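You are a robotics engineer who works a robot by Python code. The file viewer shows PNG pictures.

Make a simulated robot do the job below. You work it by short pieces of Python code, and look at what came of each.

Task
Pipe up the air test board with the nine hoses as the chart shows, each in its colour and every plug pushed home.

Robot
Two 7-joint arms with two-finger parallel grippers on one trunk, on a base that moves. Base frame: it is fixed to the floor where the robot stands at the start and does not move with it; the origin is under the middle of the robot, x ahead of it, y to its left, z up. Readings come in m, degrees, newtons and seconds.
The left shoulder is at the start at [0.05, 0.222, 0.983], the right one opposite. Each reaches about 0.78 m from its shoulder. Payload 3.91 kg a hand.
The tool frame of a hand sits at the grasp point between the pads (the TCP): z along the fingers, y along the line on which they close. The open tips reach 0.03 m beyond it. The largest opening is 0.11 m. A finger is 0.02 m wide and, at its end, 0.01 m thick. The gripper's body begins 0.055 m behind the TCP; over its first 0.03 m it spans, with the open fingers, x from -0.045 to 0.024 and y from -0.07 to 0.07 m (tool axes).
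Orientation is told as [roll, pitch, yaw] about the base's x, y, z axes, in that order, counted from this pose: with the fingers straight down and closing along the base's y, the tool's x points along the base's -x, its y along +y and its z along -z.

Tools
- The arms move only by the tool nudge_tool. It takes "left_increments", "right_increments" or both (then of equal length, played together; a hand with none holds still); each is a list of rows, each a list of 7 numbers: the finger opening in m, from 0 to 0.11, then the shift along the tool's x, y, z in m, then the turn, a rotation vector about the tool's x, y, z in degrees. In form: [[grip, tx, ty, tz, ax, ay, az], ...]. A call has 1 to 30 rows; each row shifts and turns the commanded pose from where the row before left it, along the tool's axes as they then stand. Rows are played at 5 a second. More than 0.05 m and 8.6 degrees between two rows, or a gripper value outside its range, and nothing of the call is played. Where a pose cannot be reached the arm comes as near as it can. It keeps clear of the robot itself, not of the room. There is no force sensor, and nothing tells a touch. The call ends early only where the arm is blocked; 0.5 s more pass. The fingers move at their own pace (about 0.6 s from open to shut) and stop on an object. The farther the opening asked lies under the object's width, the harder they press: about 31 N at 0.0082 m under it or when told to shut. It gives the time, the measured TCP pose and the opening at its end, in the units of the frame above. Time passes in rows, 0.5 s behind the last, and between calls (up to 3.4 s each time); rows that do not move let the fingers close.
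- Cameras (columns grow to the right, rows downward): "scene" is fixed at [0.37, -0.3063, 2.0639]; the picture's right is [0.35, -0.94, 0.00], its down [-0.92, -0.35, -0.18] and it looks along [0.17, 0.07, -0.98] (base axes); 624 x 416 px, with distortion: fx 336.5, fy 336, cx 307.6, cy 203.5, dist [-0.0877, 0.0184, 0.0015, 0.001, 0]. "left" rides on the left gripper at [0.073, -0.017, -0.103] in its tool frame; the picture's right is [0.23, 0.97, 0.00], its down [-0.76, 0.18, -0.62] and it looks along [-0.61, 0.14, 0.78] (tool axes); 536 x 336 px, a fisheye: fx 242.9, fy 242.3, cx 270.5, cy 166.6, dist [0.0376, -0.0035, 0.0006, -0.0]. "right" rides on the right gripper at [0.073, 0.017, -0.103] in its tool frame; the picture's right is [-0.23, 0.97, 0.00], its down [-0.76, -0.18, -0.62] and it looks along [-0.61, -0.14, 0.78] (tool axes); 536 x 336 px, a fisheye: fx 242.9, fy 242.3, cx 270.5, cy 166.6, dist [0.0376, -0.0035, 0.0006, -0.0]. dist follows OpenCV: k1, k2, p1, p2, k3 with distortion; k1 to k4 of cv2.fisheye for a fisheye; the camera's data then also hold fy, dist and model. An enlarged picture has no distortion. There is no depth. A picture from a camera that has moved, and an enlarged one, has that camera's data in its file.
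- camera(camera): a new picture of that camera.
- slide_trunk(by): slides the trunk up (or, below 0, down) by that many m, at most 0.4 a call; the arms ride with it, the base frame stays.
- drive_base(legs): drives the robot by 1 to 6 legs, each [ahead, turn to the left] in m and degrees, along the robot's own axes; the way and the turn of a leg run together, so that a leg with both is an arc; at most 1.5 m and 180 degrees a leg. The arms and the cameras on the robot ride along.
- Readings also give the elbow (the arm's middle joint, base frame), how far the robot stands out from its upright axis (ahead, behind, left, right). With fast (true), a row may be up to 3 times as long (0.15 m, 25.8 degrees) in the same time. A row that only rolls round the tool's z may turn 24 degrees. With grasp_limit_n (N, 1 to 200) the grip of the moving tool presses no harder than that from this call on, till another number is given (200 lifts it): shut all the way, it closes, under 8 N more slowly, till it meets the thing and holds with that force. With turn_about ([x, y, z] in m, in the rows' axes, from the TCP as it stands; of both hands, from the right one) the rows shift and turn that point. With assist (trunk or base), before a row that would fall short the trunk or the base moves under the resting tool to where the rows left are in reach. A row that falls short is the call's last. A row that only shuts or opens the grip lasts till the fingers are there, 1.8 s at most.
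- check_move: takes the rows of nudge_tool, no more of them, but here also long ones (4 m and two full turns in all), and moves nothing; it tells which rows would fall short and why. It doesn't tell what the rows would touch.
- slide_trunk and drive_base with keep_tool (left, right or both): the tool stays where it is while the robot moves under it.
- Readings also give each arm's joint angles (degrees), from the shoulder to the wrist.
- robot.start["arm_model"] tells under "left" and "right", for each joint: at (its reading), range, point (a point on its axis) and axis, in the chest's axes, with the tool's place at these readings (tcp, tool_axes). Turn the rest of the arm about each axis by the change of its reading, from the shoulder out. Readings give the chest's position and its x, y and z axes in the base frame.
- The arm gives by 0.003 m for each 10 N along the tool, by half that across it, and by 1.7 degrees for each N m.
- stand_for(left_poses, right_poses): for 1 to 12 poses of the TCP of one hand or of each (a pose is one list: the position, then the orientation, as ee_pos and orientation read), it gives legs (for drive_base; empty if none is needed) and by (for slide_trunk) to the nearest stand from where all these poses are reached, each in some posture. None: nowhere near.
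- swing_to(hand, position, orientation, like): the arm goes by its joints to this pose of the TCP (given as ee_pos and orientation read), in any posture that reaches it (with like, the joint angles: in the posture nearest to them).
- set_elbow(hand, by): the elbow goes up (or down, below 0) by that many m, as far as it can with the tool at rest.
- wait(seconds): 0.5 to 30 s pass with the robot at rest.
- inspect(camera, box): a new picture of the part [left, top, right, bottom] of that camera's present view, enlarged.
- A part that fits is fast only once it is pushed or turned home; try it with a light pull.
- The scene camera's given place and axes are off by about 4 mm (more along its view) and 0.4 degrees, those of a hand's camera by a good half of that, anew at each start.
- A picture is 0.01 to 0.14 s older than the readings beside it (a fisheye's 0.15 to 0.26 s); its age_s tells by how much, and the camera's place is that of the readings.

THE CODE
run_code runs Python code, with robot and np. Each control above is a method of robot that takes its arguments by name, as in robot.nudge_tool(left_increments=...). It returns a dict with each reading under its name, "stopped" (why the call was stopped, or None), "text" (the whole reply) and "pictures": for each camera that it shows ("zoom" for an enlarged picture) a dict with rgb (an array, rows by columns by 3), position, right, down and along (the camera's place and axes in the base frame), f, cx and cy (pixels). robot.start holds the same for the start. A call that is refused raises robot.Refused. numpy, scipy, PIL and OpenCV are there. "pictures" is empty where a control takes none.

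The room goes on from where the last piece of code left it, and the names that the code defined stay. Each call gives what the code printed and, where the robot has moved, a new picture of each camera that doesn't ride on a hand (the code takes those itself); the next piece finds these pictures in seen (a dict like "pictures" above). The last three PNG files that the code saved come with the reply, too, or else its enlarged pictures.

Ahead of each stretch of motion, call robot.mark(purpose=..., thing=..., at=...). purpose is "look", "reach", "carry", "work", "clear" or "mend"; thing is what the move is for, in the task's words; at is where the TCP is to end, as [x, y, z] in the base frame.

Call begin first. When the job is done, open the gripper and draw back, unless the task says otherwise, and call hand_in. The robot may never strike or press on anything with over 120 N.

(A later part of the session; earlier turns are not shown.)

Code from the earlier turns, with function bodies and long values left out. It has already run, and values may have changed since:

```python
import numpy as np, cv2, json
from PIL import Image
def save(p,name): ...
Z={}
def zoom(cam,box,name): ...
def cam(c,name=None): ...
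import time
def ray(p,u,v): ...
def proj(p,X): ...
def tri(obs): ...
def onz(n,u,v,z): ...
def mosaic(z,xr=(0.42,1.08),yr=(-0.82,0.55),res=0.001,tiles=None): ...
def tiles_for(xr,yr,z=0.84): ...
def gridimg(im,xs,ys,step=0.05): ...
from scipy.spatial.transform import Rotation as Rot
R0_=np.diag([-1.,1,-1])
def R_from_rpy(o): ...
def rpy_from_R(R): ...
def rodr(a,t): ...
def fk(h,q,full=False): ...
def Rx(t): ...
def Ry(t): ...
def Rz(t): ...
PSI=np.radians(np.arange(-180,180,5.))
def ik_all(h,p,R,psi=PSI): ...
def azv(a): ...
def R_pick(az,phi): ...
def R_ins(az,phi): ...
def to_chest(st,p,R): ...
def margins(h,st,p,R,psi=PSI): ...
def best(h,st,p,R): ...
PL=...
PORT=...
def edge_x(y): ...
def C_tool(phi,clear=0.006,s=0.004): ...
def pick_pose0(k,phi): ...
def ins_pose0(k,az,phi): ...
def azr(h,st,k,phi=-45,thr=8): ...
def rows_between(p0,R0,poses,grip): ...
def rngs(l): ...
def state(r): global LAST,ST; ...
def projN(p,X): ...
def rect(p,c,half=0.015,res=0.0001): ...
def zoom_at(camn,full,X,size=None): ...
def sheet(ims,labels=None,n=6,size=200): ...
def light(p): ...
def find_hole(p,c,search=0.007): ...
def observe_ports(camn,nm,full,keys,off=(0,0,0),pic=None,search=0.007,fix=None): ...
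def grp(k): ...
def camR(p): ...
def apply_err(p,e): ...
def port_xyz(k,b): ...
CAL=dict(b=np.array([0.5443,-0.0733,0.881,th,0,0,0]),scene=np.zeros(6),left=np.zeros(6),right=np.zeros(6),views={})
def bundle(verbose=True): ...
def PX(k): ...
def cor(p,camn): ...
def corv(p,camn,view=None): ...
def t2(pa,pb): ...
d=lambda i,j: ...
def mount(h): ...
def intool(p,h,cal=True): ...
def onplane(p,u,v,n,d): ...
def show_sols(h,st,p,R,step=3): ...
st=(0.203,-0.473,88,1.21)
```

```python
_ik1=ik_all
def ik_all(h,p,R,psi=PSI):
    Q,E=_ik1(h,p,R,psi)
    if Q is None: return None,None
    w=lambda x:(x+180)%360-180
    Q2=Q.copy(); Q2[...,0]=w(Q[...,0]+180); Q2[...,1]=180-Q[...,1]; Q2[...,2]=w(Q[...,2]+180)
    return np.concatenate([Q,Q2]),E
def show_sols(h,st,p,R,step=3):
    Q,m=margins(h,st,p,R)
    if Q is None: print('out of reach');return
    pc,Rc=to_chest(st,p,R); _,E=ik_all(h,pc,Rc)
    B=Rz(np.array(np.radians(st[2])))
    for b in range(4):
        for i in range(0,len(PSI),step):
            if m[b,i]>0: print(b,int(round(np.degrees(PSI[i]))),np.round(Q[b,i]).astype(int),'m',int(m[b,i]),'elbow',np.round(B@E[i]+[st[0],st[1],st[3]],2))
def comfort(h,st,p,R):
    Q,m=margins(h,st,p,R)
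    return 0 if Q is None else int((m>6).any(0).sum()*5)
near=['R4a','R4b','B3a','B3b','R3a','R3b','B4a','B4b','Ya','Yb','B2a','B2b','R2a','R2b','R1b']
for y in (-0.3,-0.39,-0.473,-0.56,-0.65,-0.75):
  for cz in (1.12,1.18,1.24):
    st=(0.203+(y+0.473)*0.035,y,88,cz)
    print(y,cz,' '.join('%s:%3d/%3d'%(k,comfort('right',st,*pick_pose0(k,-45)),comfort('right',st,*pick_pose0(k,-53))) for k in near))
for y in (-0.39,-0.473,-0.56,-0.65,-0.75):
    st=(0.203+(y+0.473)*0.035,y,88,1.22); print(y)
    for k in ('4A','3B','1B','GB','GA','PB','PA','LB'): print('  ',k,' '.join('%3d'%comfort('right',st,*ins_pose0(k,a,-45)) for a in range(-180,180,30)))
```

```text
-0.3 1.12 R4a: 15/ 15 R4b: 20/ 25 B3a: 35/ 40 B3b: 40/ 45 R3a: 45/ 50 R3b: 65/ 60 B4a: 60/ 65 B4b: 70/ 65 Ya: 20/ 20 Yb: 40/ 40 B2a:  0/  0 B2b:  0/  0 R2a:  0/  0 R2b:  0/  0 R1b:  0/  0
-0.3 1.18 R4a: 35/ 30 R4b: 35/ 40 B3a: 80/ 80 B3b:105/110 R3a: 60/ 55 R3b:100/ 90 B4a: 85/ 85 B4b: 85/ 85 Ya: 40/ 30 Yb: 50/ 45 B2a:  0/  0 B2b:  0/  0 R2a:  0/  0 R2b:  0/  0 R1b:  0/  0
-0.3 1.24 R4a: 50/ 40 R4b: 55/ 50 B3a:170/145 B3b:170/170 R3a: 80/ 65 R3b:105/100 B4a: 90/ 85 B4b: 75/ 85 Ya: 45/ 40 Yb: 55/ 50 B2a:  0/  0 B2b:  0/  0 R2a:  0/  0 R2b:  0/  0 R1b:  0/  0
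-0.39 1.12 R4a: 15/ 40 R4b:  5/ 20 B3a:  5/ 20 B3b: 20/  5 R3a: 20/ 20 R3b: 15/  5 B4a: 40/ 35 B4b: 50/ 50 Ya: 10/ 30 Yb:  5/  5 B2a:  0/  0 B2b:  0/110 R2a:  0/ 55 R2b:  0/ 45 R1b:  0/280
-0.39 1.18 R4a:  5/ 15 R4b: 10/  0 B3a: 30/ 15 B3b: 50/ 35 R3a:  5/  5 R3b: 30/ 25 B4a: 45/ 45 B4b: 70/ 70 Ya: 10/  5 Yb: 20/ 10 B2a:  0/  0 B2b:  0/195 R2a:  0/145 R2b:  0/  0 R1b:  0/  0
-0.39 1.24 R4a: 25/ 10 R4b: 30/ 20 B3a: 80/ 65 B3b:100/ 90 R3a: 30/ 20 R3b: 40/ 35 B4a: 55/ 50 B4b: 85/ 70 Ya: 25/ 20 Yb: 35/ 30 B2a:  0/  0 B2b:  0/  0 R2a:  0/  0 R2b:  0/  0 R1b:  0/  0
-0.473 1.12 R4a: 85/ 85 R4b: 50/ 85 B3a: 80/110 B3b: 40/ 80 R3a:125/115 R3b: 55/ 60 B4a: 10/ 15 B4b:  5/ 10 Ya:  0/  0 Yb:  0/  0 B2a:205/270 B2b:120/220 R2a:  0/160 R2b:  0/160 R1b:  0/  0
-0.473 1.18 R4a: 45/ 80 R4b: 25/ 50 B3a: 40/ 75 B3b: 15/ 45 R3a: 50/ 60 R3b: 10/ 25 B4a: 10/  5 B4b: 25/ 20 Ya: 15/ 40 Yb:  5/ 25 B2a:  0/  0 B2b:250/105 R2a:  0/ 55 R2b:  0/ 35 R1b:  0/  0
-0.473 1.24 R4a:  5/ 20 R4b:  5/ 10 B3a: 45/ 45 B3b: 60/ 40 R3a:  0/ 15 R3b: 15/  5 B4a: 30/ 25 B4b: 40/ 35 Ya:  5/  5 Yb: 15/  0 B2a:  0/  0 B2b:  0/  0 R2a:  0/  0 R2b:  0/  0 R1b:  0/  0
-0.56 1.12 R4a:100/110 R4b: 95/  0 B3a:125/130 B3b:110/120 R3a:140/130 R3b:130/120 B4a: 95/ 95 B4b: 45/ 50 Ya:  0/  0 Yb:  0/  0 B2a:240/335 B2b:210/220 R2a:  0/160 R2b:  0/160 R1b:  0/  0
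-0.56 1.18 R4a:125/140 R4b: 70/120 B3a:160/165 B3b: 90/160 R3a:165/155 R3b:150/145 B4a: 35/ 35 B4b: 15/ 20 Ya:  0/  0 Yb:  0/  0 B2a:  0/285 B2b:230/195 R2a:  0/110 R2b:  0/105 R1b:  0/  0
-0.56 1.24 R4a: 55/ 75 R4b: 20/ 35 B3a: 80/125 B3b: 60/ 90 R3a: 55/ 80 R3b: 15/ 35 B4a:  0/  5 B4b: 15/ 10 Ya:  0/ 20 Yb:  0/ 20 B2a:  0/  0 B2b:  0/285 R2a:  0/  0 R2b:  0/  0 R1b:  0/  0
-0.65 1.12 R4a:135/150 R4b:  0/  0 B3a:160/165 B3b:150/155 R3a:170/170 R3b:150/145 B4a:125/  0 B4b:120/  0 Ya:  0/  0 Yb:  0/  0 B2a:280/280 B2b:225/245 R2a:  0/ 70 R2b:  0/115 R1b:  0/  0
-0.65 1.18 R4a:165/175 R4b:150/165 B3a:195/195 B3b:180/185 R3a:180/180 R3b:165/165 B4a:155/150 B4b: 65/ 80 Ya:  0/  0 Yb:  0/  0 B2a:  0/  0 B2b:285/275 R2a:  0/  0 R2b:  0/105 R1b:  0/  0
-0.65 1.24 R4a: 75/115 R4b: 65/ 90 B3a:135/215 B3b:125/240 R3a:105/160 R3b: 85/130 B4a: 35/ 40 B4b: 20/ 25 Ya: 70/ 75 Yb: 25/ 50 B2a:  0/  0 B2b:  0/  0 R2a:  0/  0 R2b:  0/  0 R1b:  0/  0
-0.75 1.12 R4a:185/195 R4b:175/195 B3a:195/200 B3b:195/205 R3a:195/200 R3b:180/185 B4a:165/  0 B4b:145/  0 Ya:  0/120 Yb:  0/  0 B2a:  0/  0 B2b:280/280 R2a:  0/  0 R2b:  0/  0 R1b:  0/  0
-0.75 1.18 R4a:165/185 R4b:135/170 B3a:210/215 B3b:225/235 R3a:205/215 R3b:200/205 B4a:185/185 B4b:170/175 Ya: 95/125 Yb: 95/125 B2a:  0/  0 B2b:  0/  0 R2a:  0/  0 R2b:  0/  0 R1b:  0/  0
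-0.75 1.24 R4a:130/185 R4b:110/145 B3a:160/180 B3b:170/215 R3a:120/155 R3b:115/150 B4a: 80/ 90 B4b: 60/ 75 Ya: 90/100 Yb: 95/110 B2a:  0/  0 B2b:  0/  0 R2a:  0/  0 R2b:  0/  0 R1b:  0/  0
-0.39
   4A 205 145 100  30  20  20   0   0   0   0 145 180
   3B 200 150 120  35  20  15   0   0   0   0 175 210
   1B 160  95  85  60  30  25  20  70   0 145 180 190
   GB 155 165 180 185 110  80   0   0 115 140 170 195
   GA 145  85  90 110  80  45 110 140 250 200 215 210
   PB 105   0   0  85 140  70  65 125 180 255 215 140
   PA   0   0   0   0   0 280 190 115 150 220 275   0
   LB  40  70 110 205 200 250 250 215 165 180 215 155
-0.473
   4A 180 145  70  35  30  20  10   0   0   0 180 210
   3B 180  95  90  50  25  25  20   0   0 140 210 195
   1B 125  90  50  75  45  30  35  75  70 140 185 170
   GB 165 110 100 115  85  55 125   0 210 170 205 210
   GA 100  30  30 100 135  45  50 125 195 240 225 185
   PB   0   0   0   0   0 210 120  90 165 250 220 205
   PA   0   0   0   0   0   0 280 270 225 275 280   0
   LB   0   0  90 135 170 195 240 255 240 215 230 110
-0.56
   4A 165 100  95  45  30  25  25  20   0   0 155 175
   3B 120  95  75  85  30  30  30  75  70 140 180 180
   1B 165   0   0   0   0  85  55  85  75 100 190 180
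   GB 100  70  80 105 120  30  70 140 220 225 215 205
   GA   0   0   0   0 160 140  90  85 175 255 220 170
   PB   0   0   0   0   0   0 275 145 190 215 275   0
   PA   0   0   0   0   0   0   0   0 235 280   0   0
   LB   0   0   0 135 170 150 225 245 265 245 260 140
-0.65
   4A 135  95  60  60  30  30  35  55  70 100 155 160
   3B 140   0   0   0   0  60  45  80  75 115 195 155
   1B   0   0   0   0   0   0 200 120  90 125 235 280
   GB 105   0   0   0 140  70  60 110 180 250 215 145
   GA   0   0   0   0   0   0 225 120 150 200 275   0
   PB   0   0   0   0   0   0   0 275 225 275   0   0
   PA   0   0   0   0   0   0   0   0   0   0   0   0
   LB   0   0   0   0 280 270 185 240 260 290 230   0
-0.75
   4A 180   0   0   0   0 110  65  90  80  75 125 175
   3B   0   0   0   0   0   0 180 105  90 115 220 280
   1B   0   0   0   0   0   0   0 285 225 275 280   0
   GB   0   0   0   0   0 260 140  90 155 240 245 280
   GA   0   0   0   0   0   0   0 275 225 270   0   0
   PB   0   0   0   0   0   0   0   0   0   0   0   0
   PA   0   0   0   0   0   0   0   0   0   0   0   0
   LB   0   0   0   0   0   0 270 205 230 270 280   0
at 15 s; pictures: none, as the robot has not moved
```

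```python
from scipy.interpolate import PchipInterpolator
def RO(psi,beta,roll=0): return Rz(np.array(np.radians(psi)))@Ry(np.array(np.radians(-beta)))@Rx(np.array(np.radians(roll)))@R0_
def ang(R,near=0):
    a=Rot.from_matrix(R@R0_.T).as_euler('ZYX',degrees=True); a[1]*=-1; a[0]=(a[0]-near+180)%360-180+near; return a
assert np.allclose(RO(100,45),R_pick(100,-45)) and np.allclose(RO(100,-45),R_ins(-80,-45))
CMD={};NAV={};GR={'left':0.11,'right':0.11}
def meas(h,r=None):
    r=r or LAST; return np.array(r[h+'_ee_pos']),R_from_rpy(r[h+'_orientation'])
def resync(hs=('left','right')):
    for h in hs: CMD[h]=meas(h); NAV[h]=1
def blend(h,cap=8):
    p,R=meas(h); NAV[h]=min(NAV[h]+1,cap); g=1/NAV[h]; c,Rc=CMD[h]; dr=Rot.from_matrix(R@Rc.T).as_rotvec()
    CMD[h]=(c+g*(p-c),Rot.from_rotvec(g*dr).as_matrix()@Rc)
def path(h,wps,vmax=0.04,wmax=7.5,n=None,start=None,ease=True,near=None):
    """wps: list of (p,psi,beta[,roll]); smooth poses from the commanded pose"""
    p0,R0c=start or CMD[h]; a0=ang(R0c,wps[0][1] if near is None else near)
    V=np.array([[*p0,*a0]]+[[*w[0],w[1],w[2],w[3] if len(w)>3 else 0] for w in wps])
    d=np.maximum(np.linalg.norm(np.diff(V[:,:3],axis=0),axis=1)/vmax,np.linalg.norm(np.diff(V[:,3:],axis=0),axis=1)/wmax); s=np.r_[0,np.cumsum(np.maximum(d,1e-3)**0.7)]
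    if len(V)>2: F=PchipInterpolator(s,V)
    else: F=lambda t:V[0]+(V[1]-V[0])*(np.asarray(t)/s[-1])[...,None]
    t=np.linspace(0,s[-1],600);W=F(t);c=np.r_[0,np.cumsum(np.maximum(np.linalg.norm(np.diff(W[:,:3],axis=0),axis=1)/vmax,np.linalg.norm(np.diff(W[:,3:],axis=0),axis=1)/wmax)+1e-9)]
    def prof(n):
        v=np.ones(n)
        if ease and n>=4: v[0]=0.55;v[-1]=0.35;v[-2]=0.7
        return v
    if n is None:
        n=1
        while prof(n).sum()<c[-1]-1e-4: n+=1
    v=prof(n); u=np.cumsum(v)/v.sum()*c[-1]; W=F(np.interp(u,c,t))
    return [(w[:3].copy(),RO(*w[3:])) for w in W]
def grips(g0,g1,n,a=0,b=1):
    return list(g0+(g1-g0)*np.clip((np.arange(1,n+1)/n-a)/(b-a),0,1))
def chk(h,poses,g=None):
    if len(poses)>30: poses=[poses[int(i)] for i in np.linspace(0,len(poses)-1,30).round()]
    return robot.check_move(**{h+'_increments':rows_between(*CMD[h],poses,GR[h] if g is None else g)})['text']
def go(right=None,left=None,gr=None,gl=None,free=True,quiet=False,**kw):
    P={'right':right,'left':left};G={'right':gr,'left':gl};hs=[h for h in P if P[h] is not None];n=max(len(P[h]) for h in hs)
    for h in hs:
        g=GR[h] if G[h] is None else G[h]; g=list(g) if np.ndim(g) else [g]*len(P[h]); G[h]=g+[g[-1]]*(n-len(g)); P[h]=list(P[h])+[P[h][-1]]*(n-len(P[h]))
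    for i in range(0,n,30):
        a={h+'_increments':rows_between(*CMD[h],P[h][i:i+30],G[h][i:i+30]) for h in hs}
        r=state(robot.nudge_tool(**a,**kw))
        for h in hs: CMD[h]=P[h][i:i+30][-1];GR[h]=G[h][i:i+30][-1]
        extra=[k for k in r if k not in robot.start]
        if r['stopped'] or extra: print('!!',r['stopped'],{k:r[k] for k in extra})
        if r['stopped']: print(r['text']); return r
    for h in hs:
        p,R=meas(h);e=p-CMD[h][0];er=Rot.from_matrix(R@CMD[h][1].T).as_rotvec(degrees=True)
        if not quiet: print('%s t=%.1f cmd'%(h,r['time']),CMD[h][0],'err mm',(e*1e3).round(1),'deg',er.round(2),'w %.4f'%r[h+'_gripper_width'],'q',np.round(r[h+'_joint angles']).astype(int),'elb',np.round(r[h+'_elbow'],2),'chest %.3f'%r['chest position'][2])
        if free and np.linalg.norm(e)<0.005: blend(h)
    return r
# plug positions with the corrected scene camera
def recor(k):
    x,y,a=PL[k]; t=Z['S0']; uv=proj(t,[x,y,0.831]); return onz(cor(t,'scene'),*uv,0.830)
for k in ('B2a','B2b','R2a','R2b'): print(k,recor(k))
for k in ('GB','GA','4A','4B'): print(k,PX(k))
for cz in (1.11,1.13,1.15,1.17):
    st=(0.203,-0.473,88,cz); print(cz,[[comfort('right',st,*pick_pose0(k,ph)) for ph in (-45,-48,-52)] for k in ('B2a','B2b','R2a','R2b')],[comfort('right',st,*ins_pose0(k,a,-45)) for k,a in (('GB',-80),('4B',-135),('4B',-150),('GA',-80),('4A',-120),('4A',120))])
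st=(0.203,-0.473,88,1.13)
show_sols('right',st,*pick_pose0('B2a',-45),step=6);print();show_sols('right',st,*ins_pose0('GB',-80,-45));print();show_sols('right',st,*ins_pose0('4B',-135,-45))
```

```text
B2a [ 0.9609 -0.3969  0.83  ]
B2b [ 0.9037 -0.4181  0.83  ]
R2a [ 0.8495 -0.4604  0.83  ]
R2b [ 0.8446 -0.4976  0.83  ]
GB [ 0.7073 -0.2841  0.8831]
GA [ 0.7141 -0.1522  0.8831]
4A [ 0.5361 -0.2442  0.8832]
4B [ 0.5781 -0.2463  0.8832]
1.11 [[200, 165, 285], [145, 205, 210], [0, 85, 140], [0, 55, 145]] [135, 140, 145, 85, 90, 0]
1.13 [[0, 200, 220], [100, 145, 225], [0, 10, 150], [0, 10, 150]] [145, 140, 155, 90, 95, 0]
1.15 [[0, 0, 205], [120, 105, 170], [0, 75, 50], [0, 85, 50]] [145, 140, 150, 95, 90, 0]
1.17 [[0, 0, 280], [170, 125, 110], [0, 0, 45], [0, 0, 30]] [155, 135, 140, 100, 95, 0]
0 -180 [ -56   79  -33   16 -139  -89 -120] m 3 elbow [ 0.71 -0.49  1.08]
0 -120 [ -58   71   28   16  161  -87 -113] m 2 elbow [ 0.71 -0.51  1.07]
0 -90 [ -50   68   51   16  131  -89 -109] m 3 elbow [ 0.71 -0.51  1.06]
0 -60 [ -42   66   72   16  102  -93 -107] m 3 elbow [ 0.7  -0.51  1.05]
0 -30 [ -32   65   93   16   72  -97 -108] m 3 elbow [ 0.7  -0.5   1.04]
0 0 [ -22   66  114   16   42 -101 -110] m 3 elbow [ 0.7  -0.49  1.04]
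0 30 [ -14   69  136   16   12 -102 -114] m 3 elbow [ 0.71 -0.48  1.04]
0 120 [ -15   80 -133   16  -79  -96 -123] m 3 elbow [ 0.72 -0.47  1.07]
0 150 [ -37   81  -82   16 -109  -92 -123] m 3 elbow [ 0.72 -0.48  1.07]
1 -180 [-56  79 -33  16  41  89  60] m 3 elbow [ 0.71 -0.49  1.08]
1 -150 [-61  75   1  16  11  87  63] m 3 elbow [ 0.71 -0.5   1.07]
1 -120 [-58  71  28  16 -19  87  67] m 3 elbow [ 0.71 -0.51  1.07]
1 -90 [-50  68  51  16 -49  89  71] m 3 elbow [ 0.71 -0.51  1.06]
1 -60 [-42  66  72  16 -78  93  73] m 3 elbow [ 0.7  -0.51  1.05]
1 -30 [ -32   65   93   16 -108   97   72] m 3 elbow [ 0.7  -0.5   1.04]
1 0 [ -22   66  114   16 -138  101   70] m 3 elbow [ 0.7  -0.49  1.04]
1 120 [ -15   80 -133   16  101   96   57] m 3 elbow [ 0.72 -0.47  1.07]
1 150 [-37  81 -82  16  71  92  57] m 3 elbow [ 0.72 -0.48  1.07]
2 -180 [ 124  101  147   16 -139  -89 -120] m 0 elbow [ 0.71 -0.49  1.08]
2 -90 [ 130  112 -129   16  131  -89 -109] m 3 elbow [ 0.71 -0.51  1.06]
2 -60 [ 138  114 -108   16  102  -93 -107] m 3 elbow [ 0.7  -0.51  1.05]
2 -30 [ 148  115  -87   16   72  -97 -108] m 3 elbow [ 0.7  -0.5   1.04]
2 0 [ 158  114  -66   16   42 -101 -110] m 3 elbow [ 0.7  -0.49  1.04]
2 30 [ 166  111  -44   16   12 -102 -114] m 3 elbow [ 0.71 -0.48  1.04]
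2 120 [ 165  100   47   16  -79  -96 -123] m 3 elbow [ 0.72 -0.47  1.07]
2 150 [ 143   99   98   16 -109  -92 -123] m 3 elbow [ 0.72 -0.48  1.07]
3 -180 [124 101 147  16  41  89  60] m 0 elbow [ 0.71 -0.49  1.08]
3 -90 [ 130  112 -129   16  -49   89   71] m 3 elbow [ 0.71 -0.51  1.06]
3 -60 [ 138  114 -108   16  -78   93   73] m 3 elbow [ 0.7  -0.51  1.05]
3 -30 [ 148  115  -87   16 -108   97   72] m 3 elbow [ 0.7  -0.5   1.04]
3 0 [ 158  114  -66   16 -138  101   70] m 3 elbow [ 0.7  -0.49  1.04]
3 120 [165 100  47  16 101  96  57] m 3 elbow [ 0.72 -0.47  1.07]
3 150 [143  99  98  16  71  92  57] m 3 elbow [ 0.72 -0.48  1.07]

0 75 [  70  -13   85  101 -116  -86  -99] m 10 elbow [ 0.39 -0.15  1.03]
0 90 [  82  -12   97  101 -126  -76  -93] m 10 elbow [ 0.39 -0.14  1.09]
0 105 [  93  -10  109  101 -138  -68  -85] m 13 elbow [ 0.41 -0.13  1.14]
0 120 [ 104   -5  121  101 -152  -61  -74] m 12 elbow [ 0.43 -0.14  1.19]
1 75 [ 70 -13  85 101  64  86  81] m 10 elbow [ 0.39 -0.15  1.03]
1 90 [ 82 -12  97 101  54  76  87] m 10 elbow [ 0.39 -0.14  1.09]
1 105 [ 93 -10 109 101  42  68  95] m 13 elbow [ 0.41 -0.13  1.14]
1 120 [104  -5 121 101  28  61 106] m 18 elbow [ 0.43 -0.14  1.19]
1 135 [113   2 131 101  12  57 119] m 16 elbow [ 0.46 -0.15  1.23]
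1 150 [121  10 139 101  -5  56 133] m 7 elbow [ 0.5  -0.18  1.27]
2 -165 [-41 140 -18 101 131 -73 -13] m 6 elbow [ 0.63 -0.28  1.29]
2 -150 [-37 129 -11 101 120 -82  -6] m 17 elbow [ 0.66 -0.31  1.27]
2 -135 [-34 118  -4 101 110 -93  -1] m 22 elbow [ 0.69 -0.35  1.23]
2 -120 [ -35  107    6  101  101 -104    2] m 10 elbow [ 0.71 -0.37  1.19]
3 -165 [-41 140 -18 101 -49  73 167] m 4 elbow [ 0.63 -0.28  1.29]

0 -90 [   7   82  -16  101  118 -108   59] m 7 elbow [ 0.72 -0.42  1.09]
0 90 [  82  -11   98  101 -115 -112  -53] m 2 elbow [ 0.4  -0.14  1.09]
0 105 [  93   -8  109  101 -123 -102  -47] m 13 elbow [ 0.41 -0.13  1.14]
0 120 [ 104   -3  120  101 -131  -93  -40] m 19 elbow [ 0.44 -0.14  1.19]
0 135 [ 113    3  130  101 -141  -84  -31] m 17 elbow [ 0.47 -0.15  1.23]
0 150 [ 121   11  139  101 -152  -78  -21] m 8 elbow [ 0.51 -0.18  1.27]
1 -90 [   7   82  -16  101  -62  108 -121] m 7 elbow [ 0.72 -0.42  1.09]
1 90 [ 82 -11  98 101  65 112 127] m 2 elbow [ 0.4  -0.14  1.09]
1 105 [ 93  -8 109 101  57 102 133] m 13 elbow [ 0.41 -0.13  1.14]
1 120 [104  -3 120 101  49  93 140] m 19 elbow [ 0.44 -0.14  1.19]
1 135 [113   3 130 101  39  84 149] m 17 elbow [ 0.47 -0.15  1.23]
1 150 [121  11 139 101  28  78 159] m 8 elbow [ 0.51 -0.18  1.27]
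1 165 [128  20 147 101  16  74 170] m 0 elbow [ 0.55 -0.21  1.29]
2 -150 [-35 128 -13 101 157 -76  26] m 6 elbow [ 0.67 -0.32  1.27]
2 -135 [-32 117  -6 101 146 -81  36] m 18 elbow [ 0.7  -0.35  1.23]
2 -120 [-31 106   3 101 135 -89  45] m 26 elbow [ 0.71 -0.38  1.19]
2 -105 [-49  95  30 101 126 -98  53] m 17 elbow [ 0.72 -0.4   1.14]
3 -165 [ -40  139  -20  101  -10   72 -166] m 6 elbow [ 0.63 -0.28  1.29]
3 -150 [ -35  128  -13  101  -23   76 -154] m 17 elbow [ 0.67 -0.32  1.27]
3 -135 [ -32  117   -6  101  -34   81 -144] m 28 elbow [ 0.7  -0.35  1.23]
3 -120 [ -31  106    3  101  -45   89 -135] m 26 elbow [ 0.71 -0.38  1.19]
3 -105 [ -49   95   30  101  -54   98 -127] m 17 elbow [ 0.72 -0.4   1.14]
at 15 s; pictures: none, as the robot has not moved
```

```python
def nat(h,st,p,R,full=False):
    Q,m=margins(h,st,p,R)
    if Q is None: return (0,None) if full else 0
    m=np.minimum(m,80-Q[...,1]); w=int((m>6).any(0).sum()*5)
    return (w,Q[np.unravel_index(m.argmax(),m.shape)]) if full else w
for (x,y,hd) in ((0.2,-0.56,88),(0.198,-0.63,88),(0.195,-0.70,88),(0.205,-0.5,72),(0.2,-0.58,72),(0.205,-0.47,58)):
  print('stand',x,y,hd)
  for cz in (1.11,1.18):
    st=(x,y,hd,cz)
    print(' ',cz,' '.join('%s:%d/%d'%(k,nat('right',st,*pick_pose0(k,-45)),nat('right',st,*pick_pose0(k,-52))) for k in near))
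  st=(x,y,hd,1.16)
  for k in ('4A','3B','1B','GB','GA','PB','PA','LB','LA','FB'): print('     ',k,' '.join('%3d'%nat('right',st,*ins_pose0(k,a,-45)) for a in range(-180,180,30)))
```

```text
stand 0.2 -0.56 88
  1.11 R4a:45/55 R4b:45/0 B3a:75/80 B3b:55/65 R3a:75/80 R3b:70/75 B4a:55/60 B4b:15/25 Ya:0/0 Yb:0/0 B2a:170/165 B2b:60/95 R2a:0/40 R2b:0/35 R1b:0/0
  1.18 R4a:65/70 R4b:40/60 B3a:100/100 B3b:40/95 R3a:95/90 R3b:70/85 B4a:0/5 B4b:0/0 Ya:0/0 Yb:0/0 B2a:0/195 B2b:165/155 R2a:0/20 R2b:0/25 R1b:0/0
      4A  70  75  80  30  20  20  20   0   0   0  95  85
      3B  75  75  55  70  20  15  25  35   0  60  85  80
      1B 125   0   0   0   0  45  40  70  55  35  95 125
      GB  55  35  60  90  60  15   0   0 145  95 100 125
      GA   0   0   0   0 125  65  50  30  75 145 110 100
      PB   0   0   0   0   0   0 175  95 120 125 220   0
      PA   0   0   0   0   0   0   0 285 230 280   0   0
      LB   0   0   0 100 125  90 115 160 140 110 135  50
      LA   0   0   0   0   0 180 155 120 145 165 175   0
      FB   0   0   0   0   0   0 280 185 140 200   0   0
stand 0.198 -0.63 88
  1.11 R4a:60/70 R4b:0/0 B3a:85/95 B3b:80/85 R3a:90/95 R3b:80/85 B4a:70/0 B4b:65/70 Ya:0/0 Yb:0/0 B2a:215/235 B2b:110/135 R2a:0/20 R2b:0/50 R1b:0/0
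  1.18 R4a:80/90 R4b:75/85 B3a:115/115 B3b:105/110 R3a:100/100 R3b:90/90 B4a:55/65 B4b:15/25 Ya:0/0 Yb:0/0 B2a:0/0 B2b:210/230 R2a:0/0 R2b:0/20 R1b:0/0
      4A  75  80  55  50  15  20  25  30   0  25  70  70
      3B 120  40   0   0  85  25  35  55  35  35  85  80
      1B   0   0   0   0   0   0  75  80  65  75 160 205
      GB  50   0   0  75 115  30  10  30 100 135 130  95
      GA   0   0   0   0   0 200  90  70  65 120 125 200
      PB   0   0   0   0   0   0 280 210 175 200 280   0
      PA   0   0   0   0   0   0   0   0   0   0   0   0
      LB   0   0   0   0 150 135 115 135 175 160 160   0
      LA   0   0   0   0   0   0 195 145 130 155 280   0
      FB   0   0   0   0   0   0   0 280 245 280   0   0
stand 0.195 -0.7 88
  1.11 R4a:75/90 R4b:0/0 B3a:100/105 B3b:90/100 R3a:90/95 R3b:90/85 B4a:85/0 B4b:80/0 Ya:0/0 Yb:0/0 B2a:0/0 B2b:130/145 R2a:0/0 R2b:0/0 R1b:0/0
  1.18 R4a:105/120 R4b:75/115 B3a:135/135 B3b:125/125 R3a:110/115 R3b:100/105 B4a:95/105 B4b:90/95 Ya:40/55 Yb:0/0 B2a:0/0 B2b:0/210 R2a:0/0 R2b:0/0 R1b:0/0
      4A 120  65   0   0  40  25  30  45  55  20  55  85
      3B 140   0   0   0   0  85  45  70  65  45 120 140
      1B   0   0   0   0   0   0   0 110  85 115 210   0
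      GB   0   0   0   0 125  80  50  35  70 145 110 100
      GA   0   0   0   0   0   0 250 110 160 145 260   0
      PB   0   0   0   0   0   0   0 280 235 280   0   0
      PA   0   0   0   0   0   0   0   0   0   0   0   0
      LB   0   0   0   0   0 195 160 120 135 155 185   0
      LA   0   0   0   0   0   0 280 195 185 275   0   0
      FB   0   0   0   0   0   0   0   0   0   0   0   0
stand 0.205 -0.5 72
  1.11 R4a:60/70 R4b:0/0 B3a:80/95 B3b:65/80 R3a:95/95 R3b:85/90 B4a:75/75 B4b:65/70 Ya:0/0 Yb:0/0 B2a:125/145 B2b:95/135 R2a:0/45 R2b:0/55 R1b:0/0
  1.18 R4a:80/90 R4b:80/90 B3a:120/120 B3b:105/110 R3a:110/110 R3b:100/100 B4a:90/85 B4b:25/50 Ya:0/0 Yb:0/0 B2a:260/215 B2b:145/155 R2a:0/50 R2b:0/45 R1b:0/0
      4A  75  70  40  30  30  30  30   0   0   0  35  45
      3B 105  80  50  20  20  25  30  40   0  20  35  65
      1B 130   0   0   0   0  35  45  75  65  55  70 120
      GB  60  55  60  45  15  15  25   0  65 125 115  75
      GA   0   0   0   0  80  30  45  60  20  70  85 135
      PB   0   0   0   0   0   0 105  80  70 110 210   0
      PA   0   0   0   0   0   0   0 285 180 280   0   0
      LB   0   0   0 100 120  40  30  70 170 140 105  70
      LA   0   0   0   0   0 130  80  75 115 130 185   0
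      FB   0   0   0   0   0   0 275 125 175 220   0   0
stand 0.2 -0.58 72
  1.11 R4a:80/85 R4b:0/0 B3a:100/110 B3b:95/100 R3a:105/110 R3b:100/100 B4a:90/0 B4b:80/0 Ya:0/0 Yb:0/0 B2a:180/180 B2b:85/100 R2a:0/65 R2b:0/30 R1b:0/0
  1.18 R4a:85/105 R4b:60/75 B3a:140/140 B3b:130/130 R3a:125/125 R3b:110/110 B4a:105/105 B4b:100/95 Ya:0/0 Yb:0/0 B2a:0/0 B2b:235/225 R2a:0/0 R2b:0/110 R1b:0/0
      4A  95  80  35  15  20  30  30  40  60  35  20  70
      3B 120  30   0   0  10  30  40  65  60  55  70 105
      1B   0   0   0   0   0   0 115  85  75  70  90 265
      GB  75   0   0  60  25  30  35  50  30  90  75  90
      GA   0   0   0   0   0 125  85  70  65  95 170 230
      PB   0   0   0   0   0   0   0 120  95 210 280   0
      PA   0   0   0   0   0   0   0   0   0   0   0   0
      LB   0   0   0   0 155  60  70  50 125 130 105   0
      LA   0   0   0   0   0   0 145  90 160 190 280   0
      FB   0   0   0   0   0   0   0 280 240 280   0   0
stand 0.205 -0.47 58
  1.11 R4a:80/85 R4b:0/0 B3a:105/110 B3b:90/100 R3a:110/110 R3b:105/105 B4a:90/95 B4b:85/90 Ya:0/0 Yb:0/0 B2a:280/255 B2b:90/90 R2a:0/65 R2b:0/65 R1b:0/0
  1.18 R4a:105/120 R4b:80/105 B3a:145/150 B3b:140/145 R3a:135/130 R3b:120/120 B4a:110/105 B4b:100/100 Ya:0/0 Yb:0/0 B2a:0/0 B2b:280/240 R2a:0/0 R2b:0/95 R1b:0/0
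      4A  70  65  45  30  30  35  40  40   0   0  25  60
      3B  90  60  15  15  25  35  40  60  60  55  55  65
      1B 150   0   0   0   0  40  55  85  75  70  75  95
      GB  80  40  40  20  20  30  35  50  20  65  65 110
      GA   0   0   0   0  55  40  65  70  60  65 125 155
      PB   0   0   0   0   0   0 150  90  80  85 275   0
      PA   0   0   0   0   0   0   0   0 135   0   0   0
      LB   0   0   0  75  60  40  65  25  75  95  95 110
      LA   0   0   0   0   0 180  85  70  85 170 280   0
      FB   0   0   0   0   0   0 225 110 125 280   0   0
at 15 s; pictures: none, as the robot has not moved
```

```python
robot.mark(purpose='reach',thing='far blue hose',at=[0.674,-0.17,1.28])
r=state(robot.slide_trunk(by=0.14)); print(r['text']); resync()
Z['R3']=cam('right','R3'); Z['L3']=cam('left','L3')
i1,l1=observe_ports('right','R3',Z['R3'],PORT,(0,-0.005,0))
i2,l2=observe_ports('left','L3',Z['L3'],['PA','VP','1A','1B','2A','2B','3A','3B','4A','4B','RP'])
Image.fromarray(sheet(i1+i2,l1+l2,10,130)).save('a.png'); bundle()
def PT(c,psi,beta,phi): return np.asarray(c)-RO(psi,beta)@C_tool(phi)
phi=-48; c=recor('B2a')
w1=[(PT(c+[0,-0.03,0.05],100,42,phi),100,42),(PT(c,100,42,phi),100,42)]
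w2=[(PT(c+[-0.03,0,0.08],100,35,phi),100,35),(PT(PX('GB')+[0,0,0.06],100,-48,phi),100,-48),(PT(PX('GB')+[0,0,0.012],100,-48,phi),100,-48)]
P1=path('right',w1);P2=path('right',w2,start=P1[-1]); print(len(P1),len(P2))
print(chk('right',P1)); print(chk('right',P1+P2))
```

```text
time: 16.8
left_ee_pos: [0.266, -0.1985, 1.302]
left_orientation: [-0.1, 0.0, 88.0]
left_gripper_width: 0.1098
left_joint angles: [140.8, -0.8, -77.2, 66.1, -43.4, 115.5, -95.8]
left_elbow: [0.0117, -0.2296, 1.3545]
right_ee_pos: [0.6737, -0.1711, 1.2804]
right_orientation: [0.0, 0.0, 87.9]
right_gripper_width: 0.1101
right_joint angles: [135.2, -5.8, 78.4, 71.2, 48.5, 115.4, 100.0]
right_elbow: [0.4217, -0.2187, 1.3344]
trunk travel left (down, up): [-0.365, 0.117]
robot x, y, heading: [0.2032, -0.4739, 88.1]
stands out: [0.361, 0.293, 0.293, 0.529]
chest position: [0.2026, -0.47, 1.1214]
chest axes: [[0.0353, 0.9994, 0.0], [-0.9994, 0.0353, 0.0001], [0.0001, 0.0, 1.0]]
scene S 18 rms 0.16 [0. 0. 0.]
right R2 15 rms 0.58 [-0.4661  0.9207  0.5336]
left L2 9 rms 0.4 [-0.2124 -0.4828  0.1473]
left L0 7 rms 0.19 [-0.6042 -0.0409  0.129 ]
right R3 15 rms 0.57 [ 0.3855 -0.3701  0.2771]
left L3 10 rms 0.51 [ 0.7347  0.5797 -0.5107]
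board [ 0.5454 -0.0763  0.8832 -0.0526  0.     -0.     -0.    ] sd [0.7924 0.8346 1.2084 1.9276 0.1854 0.1712 0.1147]
scene [ 0.2757  0.2597 -3.4213  0.7819  2.5137 -1.9853] sd [1.8192 1.9214 1.3723 1.5706 1.4694 1.924 ]
left [-0.2574  0.1408 -0.6338 -0.9644 -1.6468  2.7965] sd [0.8189 0.991  1.0784 1.0964 1.5031 1.7419]
right [-0.2159  1.4756  2.552  -2.2521 -0.6109  0.6313] sd [0.9    1.0831 1.1756 0.844  1.4585 1.6634]
18 16
every row is in reach
every row is in reach
at 17 s; pictures: scene, R3.png, L3.png, a.png
```

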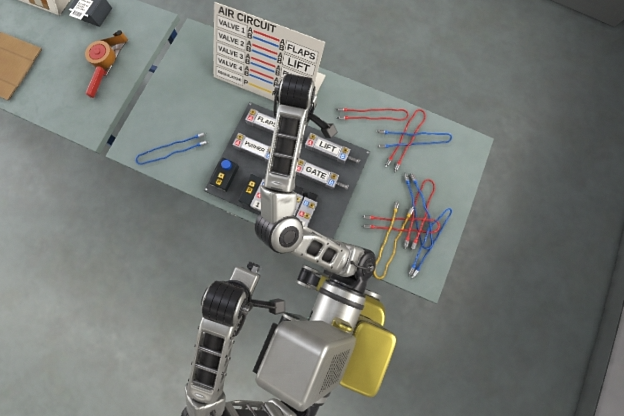

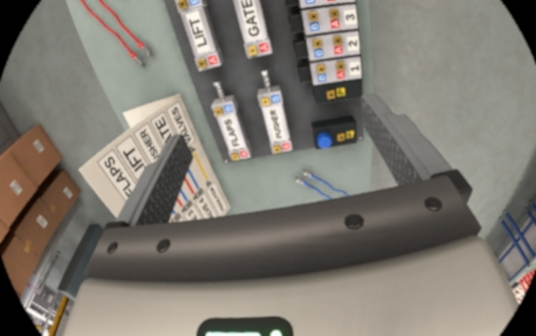

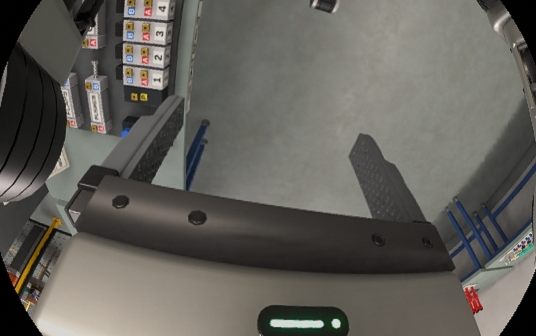

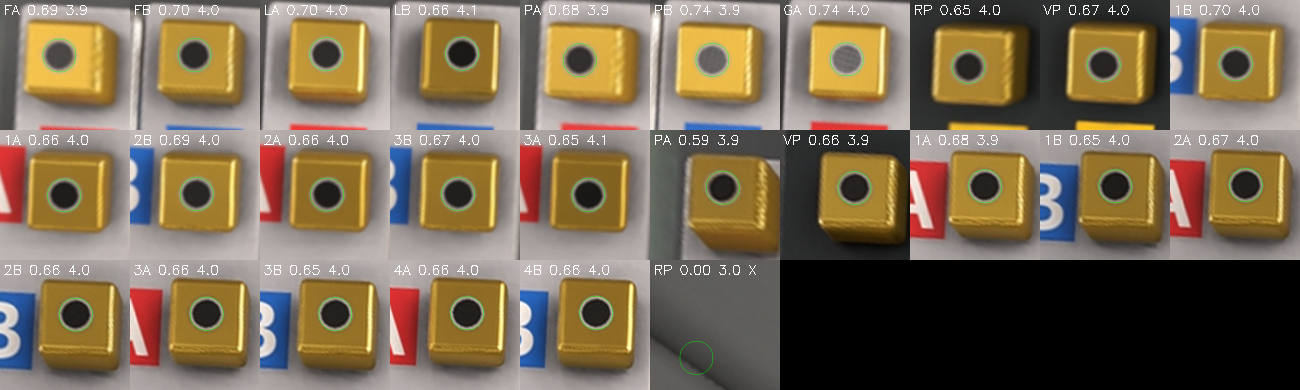

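```python
from scipy.ndimage import map_coordinates
HR=0.0140/np.sqrt(3); BL=0.012; CR=0.00575; CL=0.024; TR=0.0025; TL=0.022
def plugR(az,el=0,roll=0): return Rz(np.array(np.radians(az)))@Ry(np.array(np.radians(-el)))@Rx(np.array(np.radians(roll)))
HA=np.radians(np.arange(6)*60.); HV=np.stack([0*HA,np.cos(HA),np.sin(HA)],1)*HR; HN=np.stack([0*HA,np.cos(HA+np.pi/6),np.sin(HA+np.pi/6)],1)
def hit_convex(o,P,N,d):
    D=P-o; den=D@N.T; num=d-N@o
    with np.errstate(divide='ignore',invalid='ignore'): t=num/den
    t0=np.where(den<0,t,-np.inf).max(1); t1=np.where(den>0,t,np.inf).min(1)
    return (t0<t1)&(t0<1)&(t1>0)
def prism(r,s0,s1,n=12,off=0):
    a=np.arange(n)*2*np.pi/n+off; return np.vstack([np.stack([0*a,np.cos(a),np.sin(a)],1),[[1,0,0],[-1,0,0]]]),np.r_[np.full(n,r),s1,-s0]
SOL=[prism(0.007-0.00015,-BL+.00015,BL-.00015,6,np.pi/6),prism(CR-0.0004,-CL+.0002,-BL,12),prism(0.003,-0.05,-CL,8)]
def plug_edges(o):
    P=[];T=[];W=[];ex=np.array([1.,0,0]); ff=HN@o>0.007
    def seg(a,b,n,w=1):
        for t in (np.arange(n)+.5)/n: P.append(a+(b-a)*t);T.append((b-a)/np.linalg.norm(b-a));W.append(w)
    for i in range(6):
        if ff[i] or ff[i-1]: seg(HV[i]-ex*BL,HV[i]+ex*BL,10,1)
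        for s in (-1,1):
            if ff[i] or s*o[0]>BL: seg(HV[i]+ex*s*BL,HV[(i+1)%6]+ex*s*BL,5,1)
    a0=np.arctan2(o[2],o[1]);rho=np.hypot(o[1],o[2]); rv=lambda a:np.array([0,np.cos(a),np.sin(a)])
    for r,s0,s1,n,w in ((CR,-CL+.001,-BL,6,1.2),(TR,BL,TL-.002,4,0.7)):
        da=np.arccos(min(r/rho,1))
        for a in (a0-da,a0+da): seg(rv(a)*r+ex*s0,rv(a)*r+ex*s1,n,w)
    for a in np.arange(0,2*np.pi,np.pi/10):
        if np.cos(a-a0)<0 and o[0]<-CL or np.cos(a-a0)>0 and o[0]>-CL: P.append(rv(a)*(CR-.0003)-ex*(CL-.0003));T.append(rv(a+np.pi/2));W.append(1.2)
        if np.cos(a-a0)>0.1: P.append(rv(a)*CR-ex*BL) if o[0]<-BL else None; (T.append(rv(a+np.pi/2)),W.append(1.2)) if o[0]<-BL else None
    v=o-ex*(TL-TR);v/=np.linalg.norm(v);e1=ex-v*v[0];e1/=np.linalg.norm(e1);e2=np.cross(v,e1)
    for a in np.radians([-50,-25,0,25,50]): P.append(ex*(TL-TR)+TR*(np.cos(a)*e1+np.sin(a)*e2));T.append(-np.sin(a)*e1+np.cos(a)*e2);W.append(0.7)
    P=np.array(P);T=np.array(T);W=np.array(W);ok=np.ones(len(P),bool)
    for N,d in SOL: ok&=~hit_convex(o,P,N,d)
    return P[ok],T[ok],W[ok]
def box_solid(lo,hi,p=np.zeros(3),R=np.eye(3)):
    N=np.vstack([R.T,-R.T]); return N,np.r_[np.array(hi),-np.array(lo)]+N@p
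def finger_solids(w,p=np.zeros(3),R=np.eye(3)):
    S=[]
    for s in (-1,1):
        for (t,z1) in ((0.0105,0.0285),(0.0155,0.0)):
            y=sorted([s*(w/2+0.0003),s*(w/2+t)]); S.append(box_solid([-0.0105,y[0],-0.06],[0.0105,y[1],z1],p,R))
    return S
def tensor(p,sig):
    f=cv2.GaussianBlur(np.sqrt(p['rgb'].astype(np.float32)+8)*16,(0,0),max(0.6,sig*0.5)); gx=cv2.Sobel(f,-1,1,0)/8;gy=cv2.Sobel(f,-1,0,1)/8
    return [cv2.GaussianBlur(a.sum(-1),(0,0),sig) for a in (gx*gx,gx*gy,gy*gy)]
def fit_plug(views,c0,R0p,sig=(.002,.002,.001,6,3,20),occ=None,scales=(0.0012,0.0006,0.0003),starts=1,seed=0):
    """views: pictures (one frame); sig: prior along local x,y,z [m], yaw,pitch,roll [deg]"""
    from scipy.optimize import minimize
    sig=np.array(sig,float); c0=np.asarray(c0,float); Rb=plugR(*az_el(R0p)) if abs(R0p[2,0])<0.95 else R0p
    def pose(x): x=x*sig; return c0+Rb@x[:3],Rb@plugR(x[3],x[4],0)@Rb.T@R0p@Rx(np.array(np.radians(x[5])))
    def edges(p,c,R,k):
        P,T,W=plug_edges(R.T@(p['position']-c)); ok=np.ones(len(P),bool);Pw=P@R.T+c
        for N,d in (occ or []): ok&=~hit_convex(p['position'],Pw,N,d)
        uv=projN(p,Pw);h,w=p['rgb'].shape[:2]; ok&=(uv[:,0]>2)&(uv[:,0]<w-3)&(uv[:,1]>2)&(uv[:,1]<h-3)
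        return P[ok],T[ok],W[ok]
    ppm=[p['f']/((c0-p['position'])@p['along']) for p in views]
    TS={s:[tensor(p,max(s*m,0.8)) for p,m in zip(views,ppm)] for s in scales}
    def score(x,E,s):
        c,R=pose(x);tot=0
        for p,(P,T,W),J,m in zip(views,E,TS[s],ppm):
            if not len(P): continue
            Pw=P@R.T+c;uv=projN(p,Pw);t=projN(p,Pw+T@R.T*1e-4)-uv;L=np.linalg.norm(t,axis=1);t/=L[:,None]+1e-9;nx,ny=-t[:,1],t[:,0]
            a,b,d=[map_coordinates(j,[uv[:,1],uv[:,0]],order=1,mode='nearest') for j in J]
            g=np.sqrt(np.maximum(a*nx*nx+2*b*nx*ny+d*ny*ny,0)); g2=np.sqrt(np.maximum(a*ny*ny-2*b*nx*ny+d*nx*nx,0)); g=np.maximum(g-0.5*g2,0)*max(s*m,0.8)
            tot+=(W*np.clip(L/(1e-4*m),0.3,1)*g/(g+25)).sum()
        return -tot+0.3*(x@x)
    rng=np.random.default_rng(seed);res=[]
    for st_ in range(starts):
        x=np.zeros(6) if st_==0 else rng.normal(size=6)*0.8
        for s in scales:
            E=[edges(p,*pose(x),0) for p in views]
            stp=np.minimum(np.r_[[s]*3,[s*4000]*2,s*9000]/sig,1.0)
            o=minimize(score,x,args=(E,s),method='Nelder-Mead',options=dict(initial_simplex=np.vstack([x,x+np.diag(stp)]),xatol=2e-3,fatol=2e-3,maxfev=500));x=o.x
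        E=[edges(p,*pose(x),0) for p in views]; n=sum(e[2].sum() for e in E); res.append((score(x,E,scales[-1])/max(n,1)**0.5,x,E,n))
    sc,x,E,n=min(res,key=lambda r:r[0]);c,R=pose(x);vis=[]
    for p,(P,T,W),m in zip(views,E,ppm):
        k=400/(0.062*m);u0=projN(p,c);M=np.array([[k,0,200-k*u0[0]],[0,k,200-k*u0[1]]]);im=cv2.warpAffine(p['rgb'],M,(400,400),flags=cv2.INTER_CUBIC)
        for q in projN(p,P@R.T+c): cv2.circle(im,tuple(np.round((M@[*q,1])*8).astype(int).tolist()),9,(0,255,0),-1,cv2.LINE_AA,3)
        vis.append(im)
    return c,R,-sc/max(n,1)**0.5,vis
def az_el(R): a=R[:,0]; return np.degrees(np.arctan2(a[1],a[0])),np.degrees(np.arcsin(a[2]))
def roll_of(R): M=plugR(*az_el(R)).T@R; return (np.degrees(np.arctan2(M[2,1],M[1,1]))+30)%60-30
def desc(c,R): return 'c %s az %.1f el %.1f roll %.0f'%(np.round(c,4),*az_el(R),roll_of(R))
S=cam('scene'); t0=time.time(); ims=[]; PP={}
for k in ('B2a','B2b','R2a','R2b','R1a','R1b'):
    c=recor(k); v=[cor(zoom_at('scene',S,c),'scene')]
    if k[:2]=='R1': v.append(corv(Z['zr'],'right','R2'))
    c,R,sc,vis=fit_plug(v,c,plugR(PL[k][2]),sig=(.002,.002,.0002 if len(v)==1 else .002,6,1,10),starts=3); PP[k]=(c,R); print(k,desc(c,R),round(sc,2)); ims+=vis
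print(time.time()-t0); Image.fromarray(sheet(ims,None,4,330)).save('a.png')
```

```text
B2a c [ 0.9616 -0.3972  0.83  ] az 101.1 el -0.7 roll -4 0.25
B2b c [ 0.9044 -0.4178  0.83  ] az 113.7 el -0.5 roll -0 0.24
R2a c [ 0.8495 -0.461   0.83  ] az 168.5 el -0.1 roll -1 0.27
R2b c [ 0.8432 -0.4979  0.83  ] az 172.5 el -0.5 roll 1 0.29
R1a c [ 0.9928 -0.2156  0.8294] az 108.0 el -0.8 roll -6 0.28
R1b c [ 0.9603 -0.2311  0.8292] az 112.7 el -1.0 roll -4 0.27
15.731521606445312
at 17 s; pictures: a.png
```

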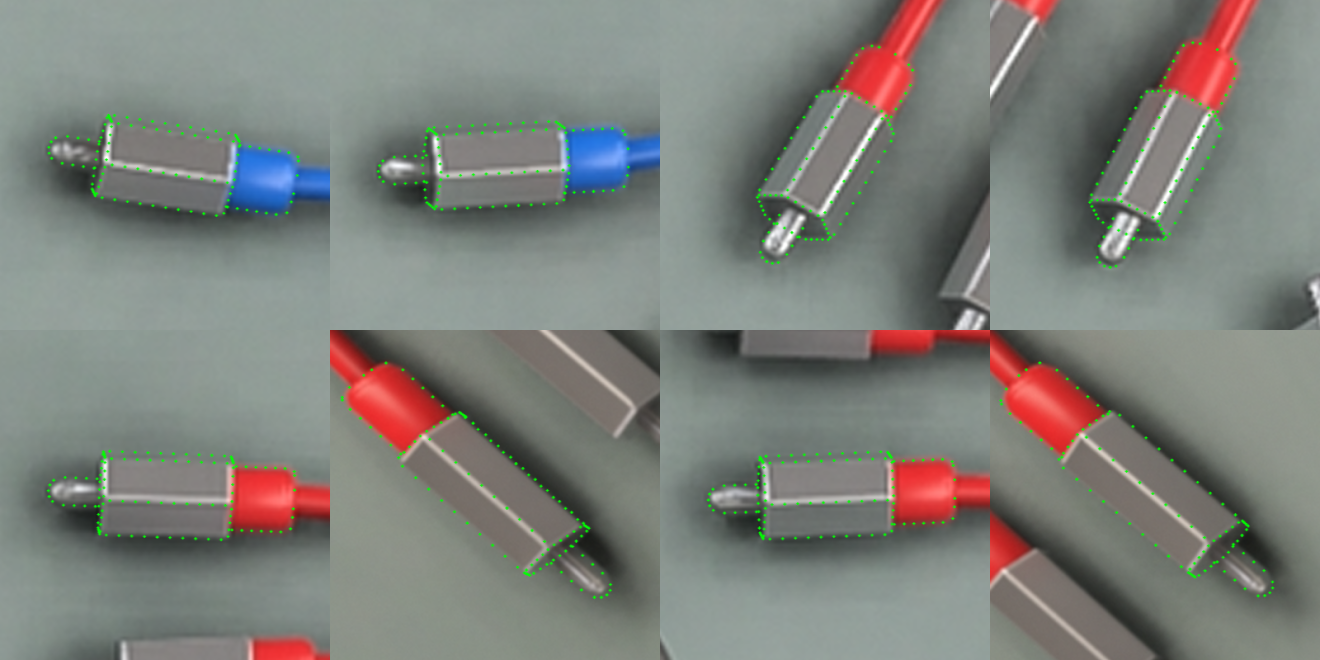

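```python
def C_tool(phi,clear=0.0052,s=0.004):
    f=np.radians(abs(phi)); up=np.array([-np.cos(f),0,-np.sin(f)]); tip=np.array([-np.sin(f),0,np.cos(f)])
    return np.array([0.0098,0,0.028])+clear*up+s*tip
phi=-48; c,R=PP['B2a']; az=az_el(R)[0]
PR=path('right',[(PT(c+[0,0,0.06]-0.035*azv(az),az,42,phi),az,42),(PT(c+[0,0,0.022]-0.012*azv(az),az,42,phi),az,42)])
PLf=path('left',[(np.array([0.29,-0.10,1.15]),45,35),(np.array([0.327,-0.05,0.983]),-20,75)])
print(len(PR),len(PLf),chk('right',PR),chk('left',PLf))
n=max(len(PR),len(PLf))
PR=path('right',[(PT(c+[0,0,0.06]-0.035*azv(az),az,42,phi),az,42),(PT(c+[0,0,0.022]-0.012*azv(az),az,42,phi),az,42)],n=n)
PLf=path('left',[(np.array([0.29,-0.10,1.15]),45,35),(np.array([0.327,-0.05,0.983]),-20,75)],n=n)
t=robot.check_move(right_increments=rows_between(*CMD['right'],PR,0.03),left_increments=rows_between(*CMD['left'],PLf,0.11))['text'];print(t)
if 'short' not in t:
    robot.mark(purpose='reach',thing='far blue hose, first plug',at=PR[-1][0].tolist())
    go(right=PR,left=PLf,gr=grips(0.11,0.03,n,0.1,0.7))
    cam('left','L4');cam('right','R4')
```

```text
17 19 right hand would fall short: row 15 (row 15: the arm is stretched; short by 0.008 m and 0.0 degrees; another posture of the arm reaches the last pose; with assist the robot looks for a place from which the rows are in reach) left hand would fall short: row 14, 15, 16, 17, 18, 19 (row 14: joint 7 at its end (1 is at the shoulder); short by 0.008 m and 4.0 degrees; another posture of the arm reaches the last pose; with assist the robot looks for a place from which the rows are in reach)
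left hand would fall short: row 14, 15, 16, 17, 18, 19 (row 14: joint 7 at its end (1 is at the shoulder); short by 0.008 m and 4.0 degrees; another posture of the arm reaches the last pose; with assist the robot looks for a place from which the rows are in reach)
right hand would fall short: row 17 (row 17: the arm is stretched; short by 0.018 m and 0.0 degrees; another posture of the arm reaches the last pose; with assist the robot looks for a place from which the rows are in reach)
at 17 s; pictures: scene
```

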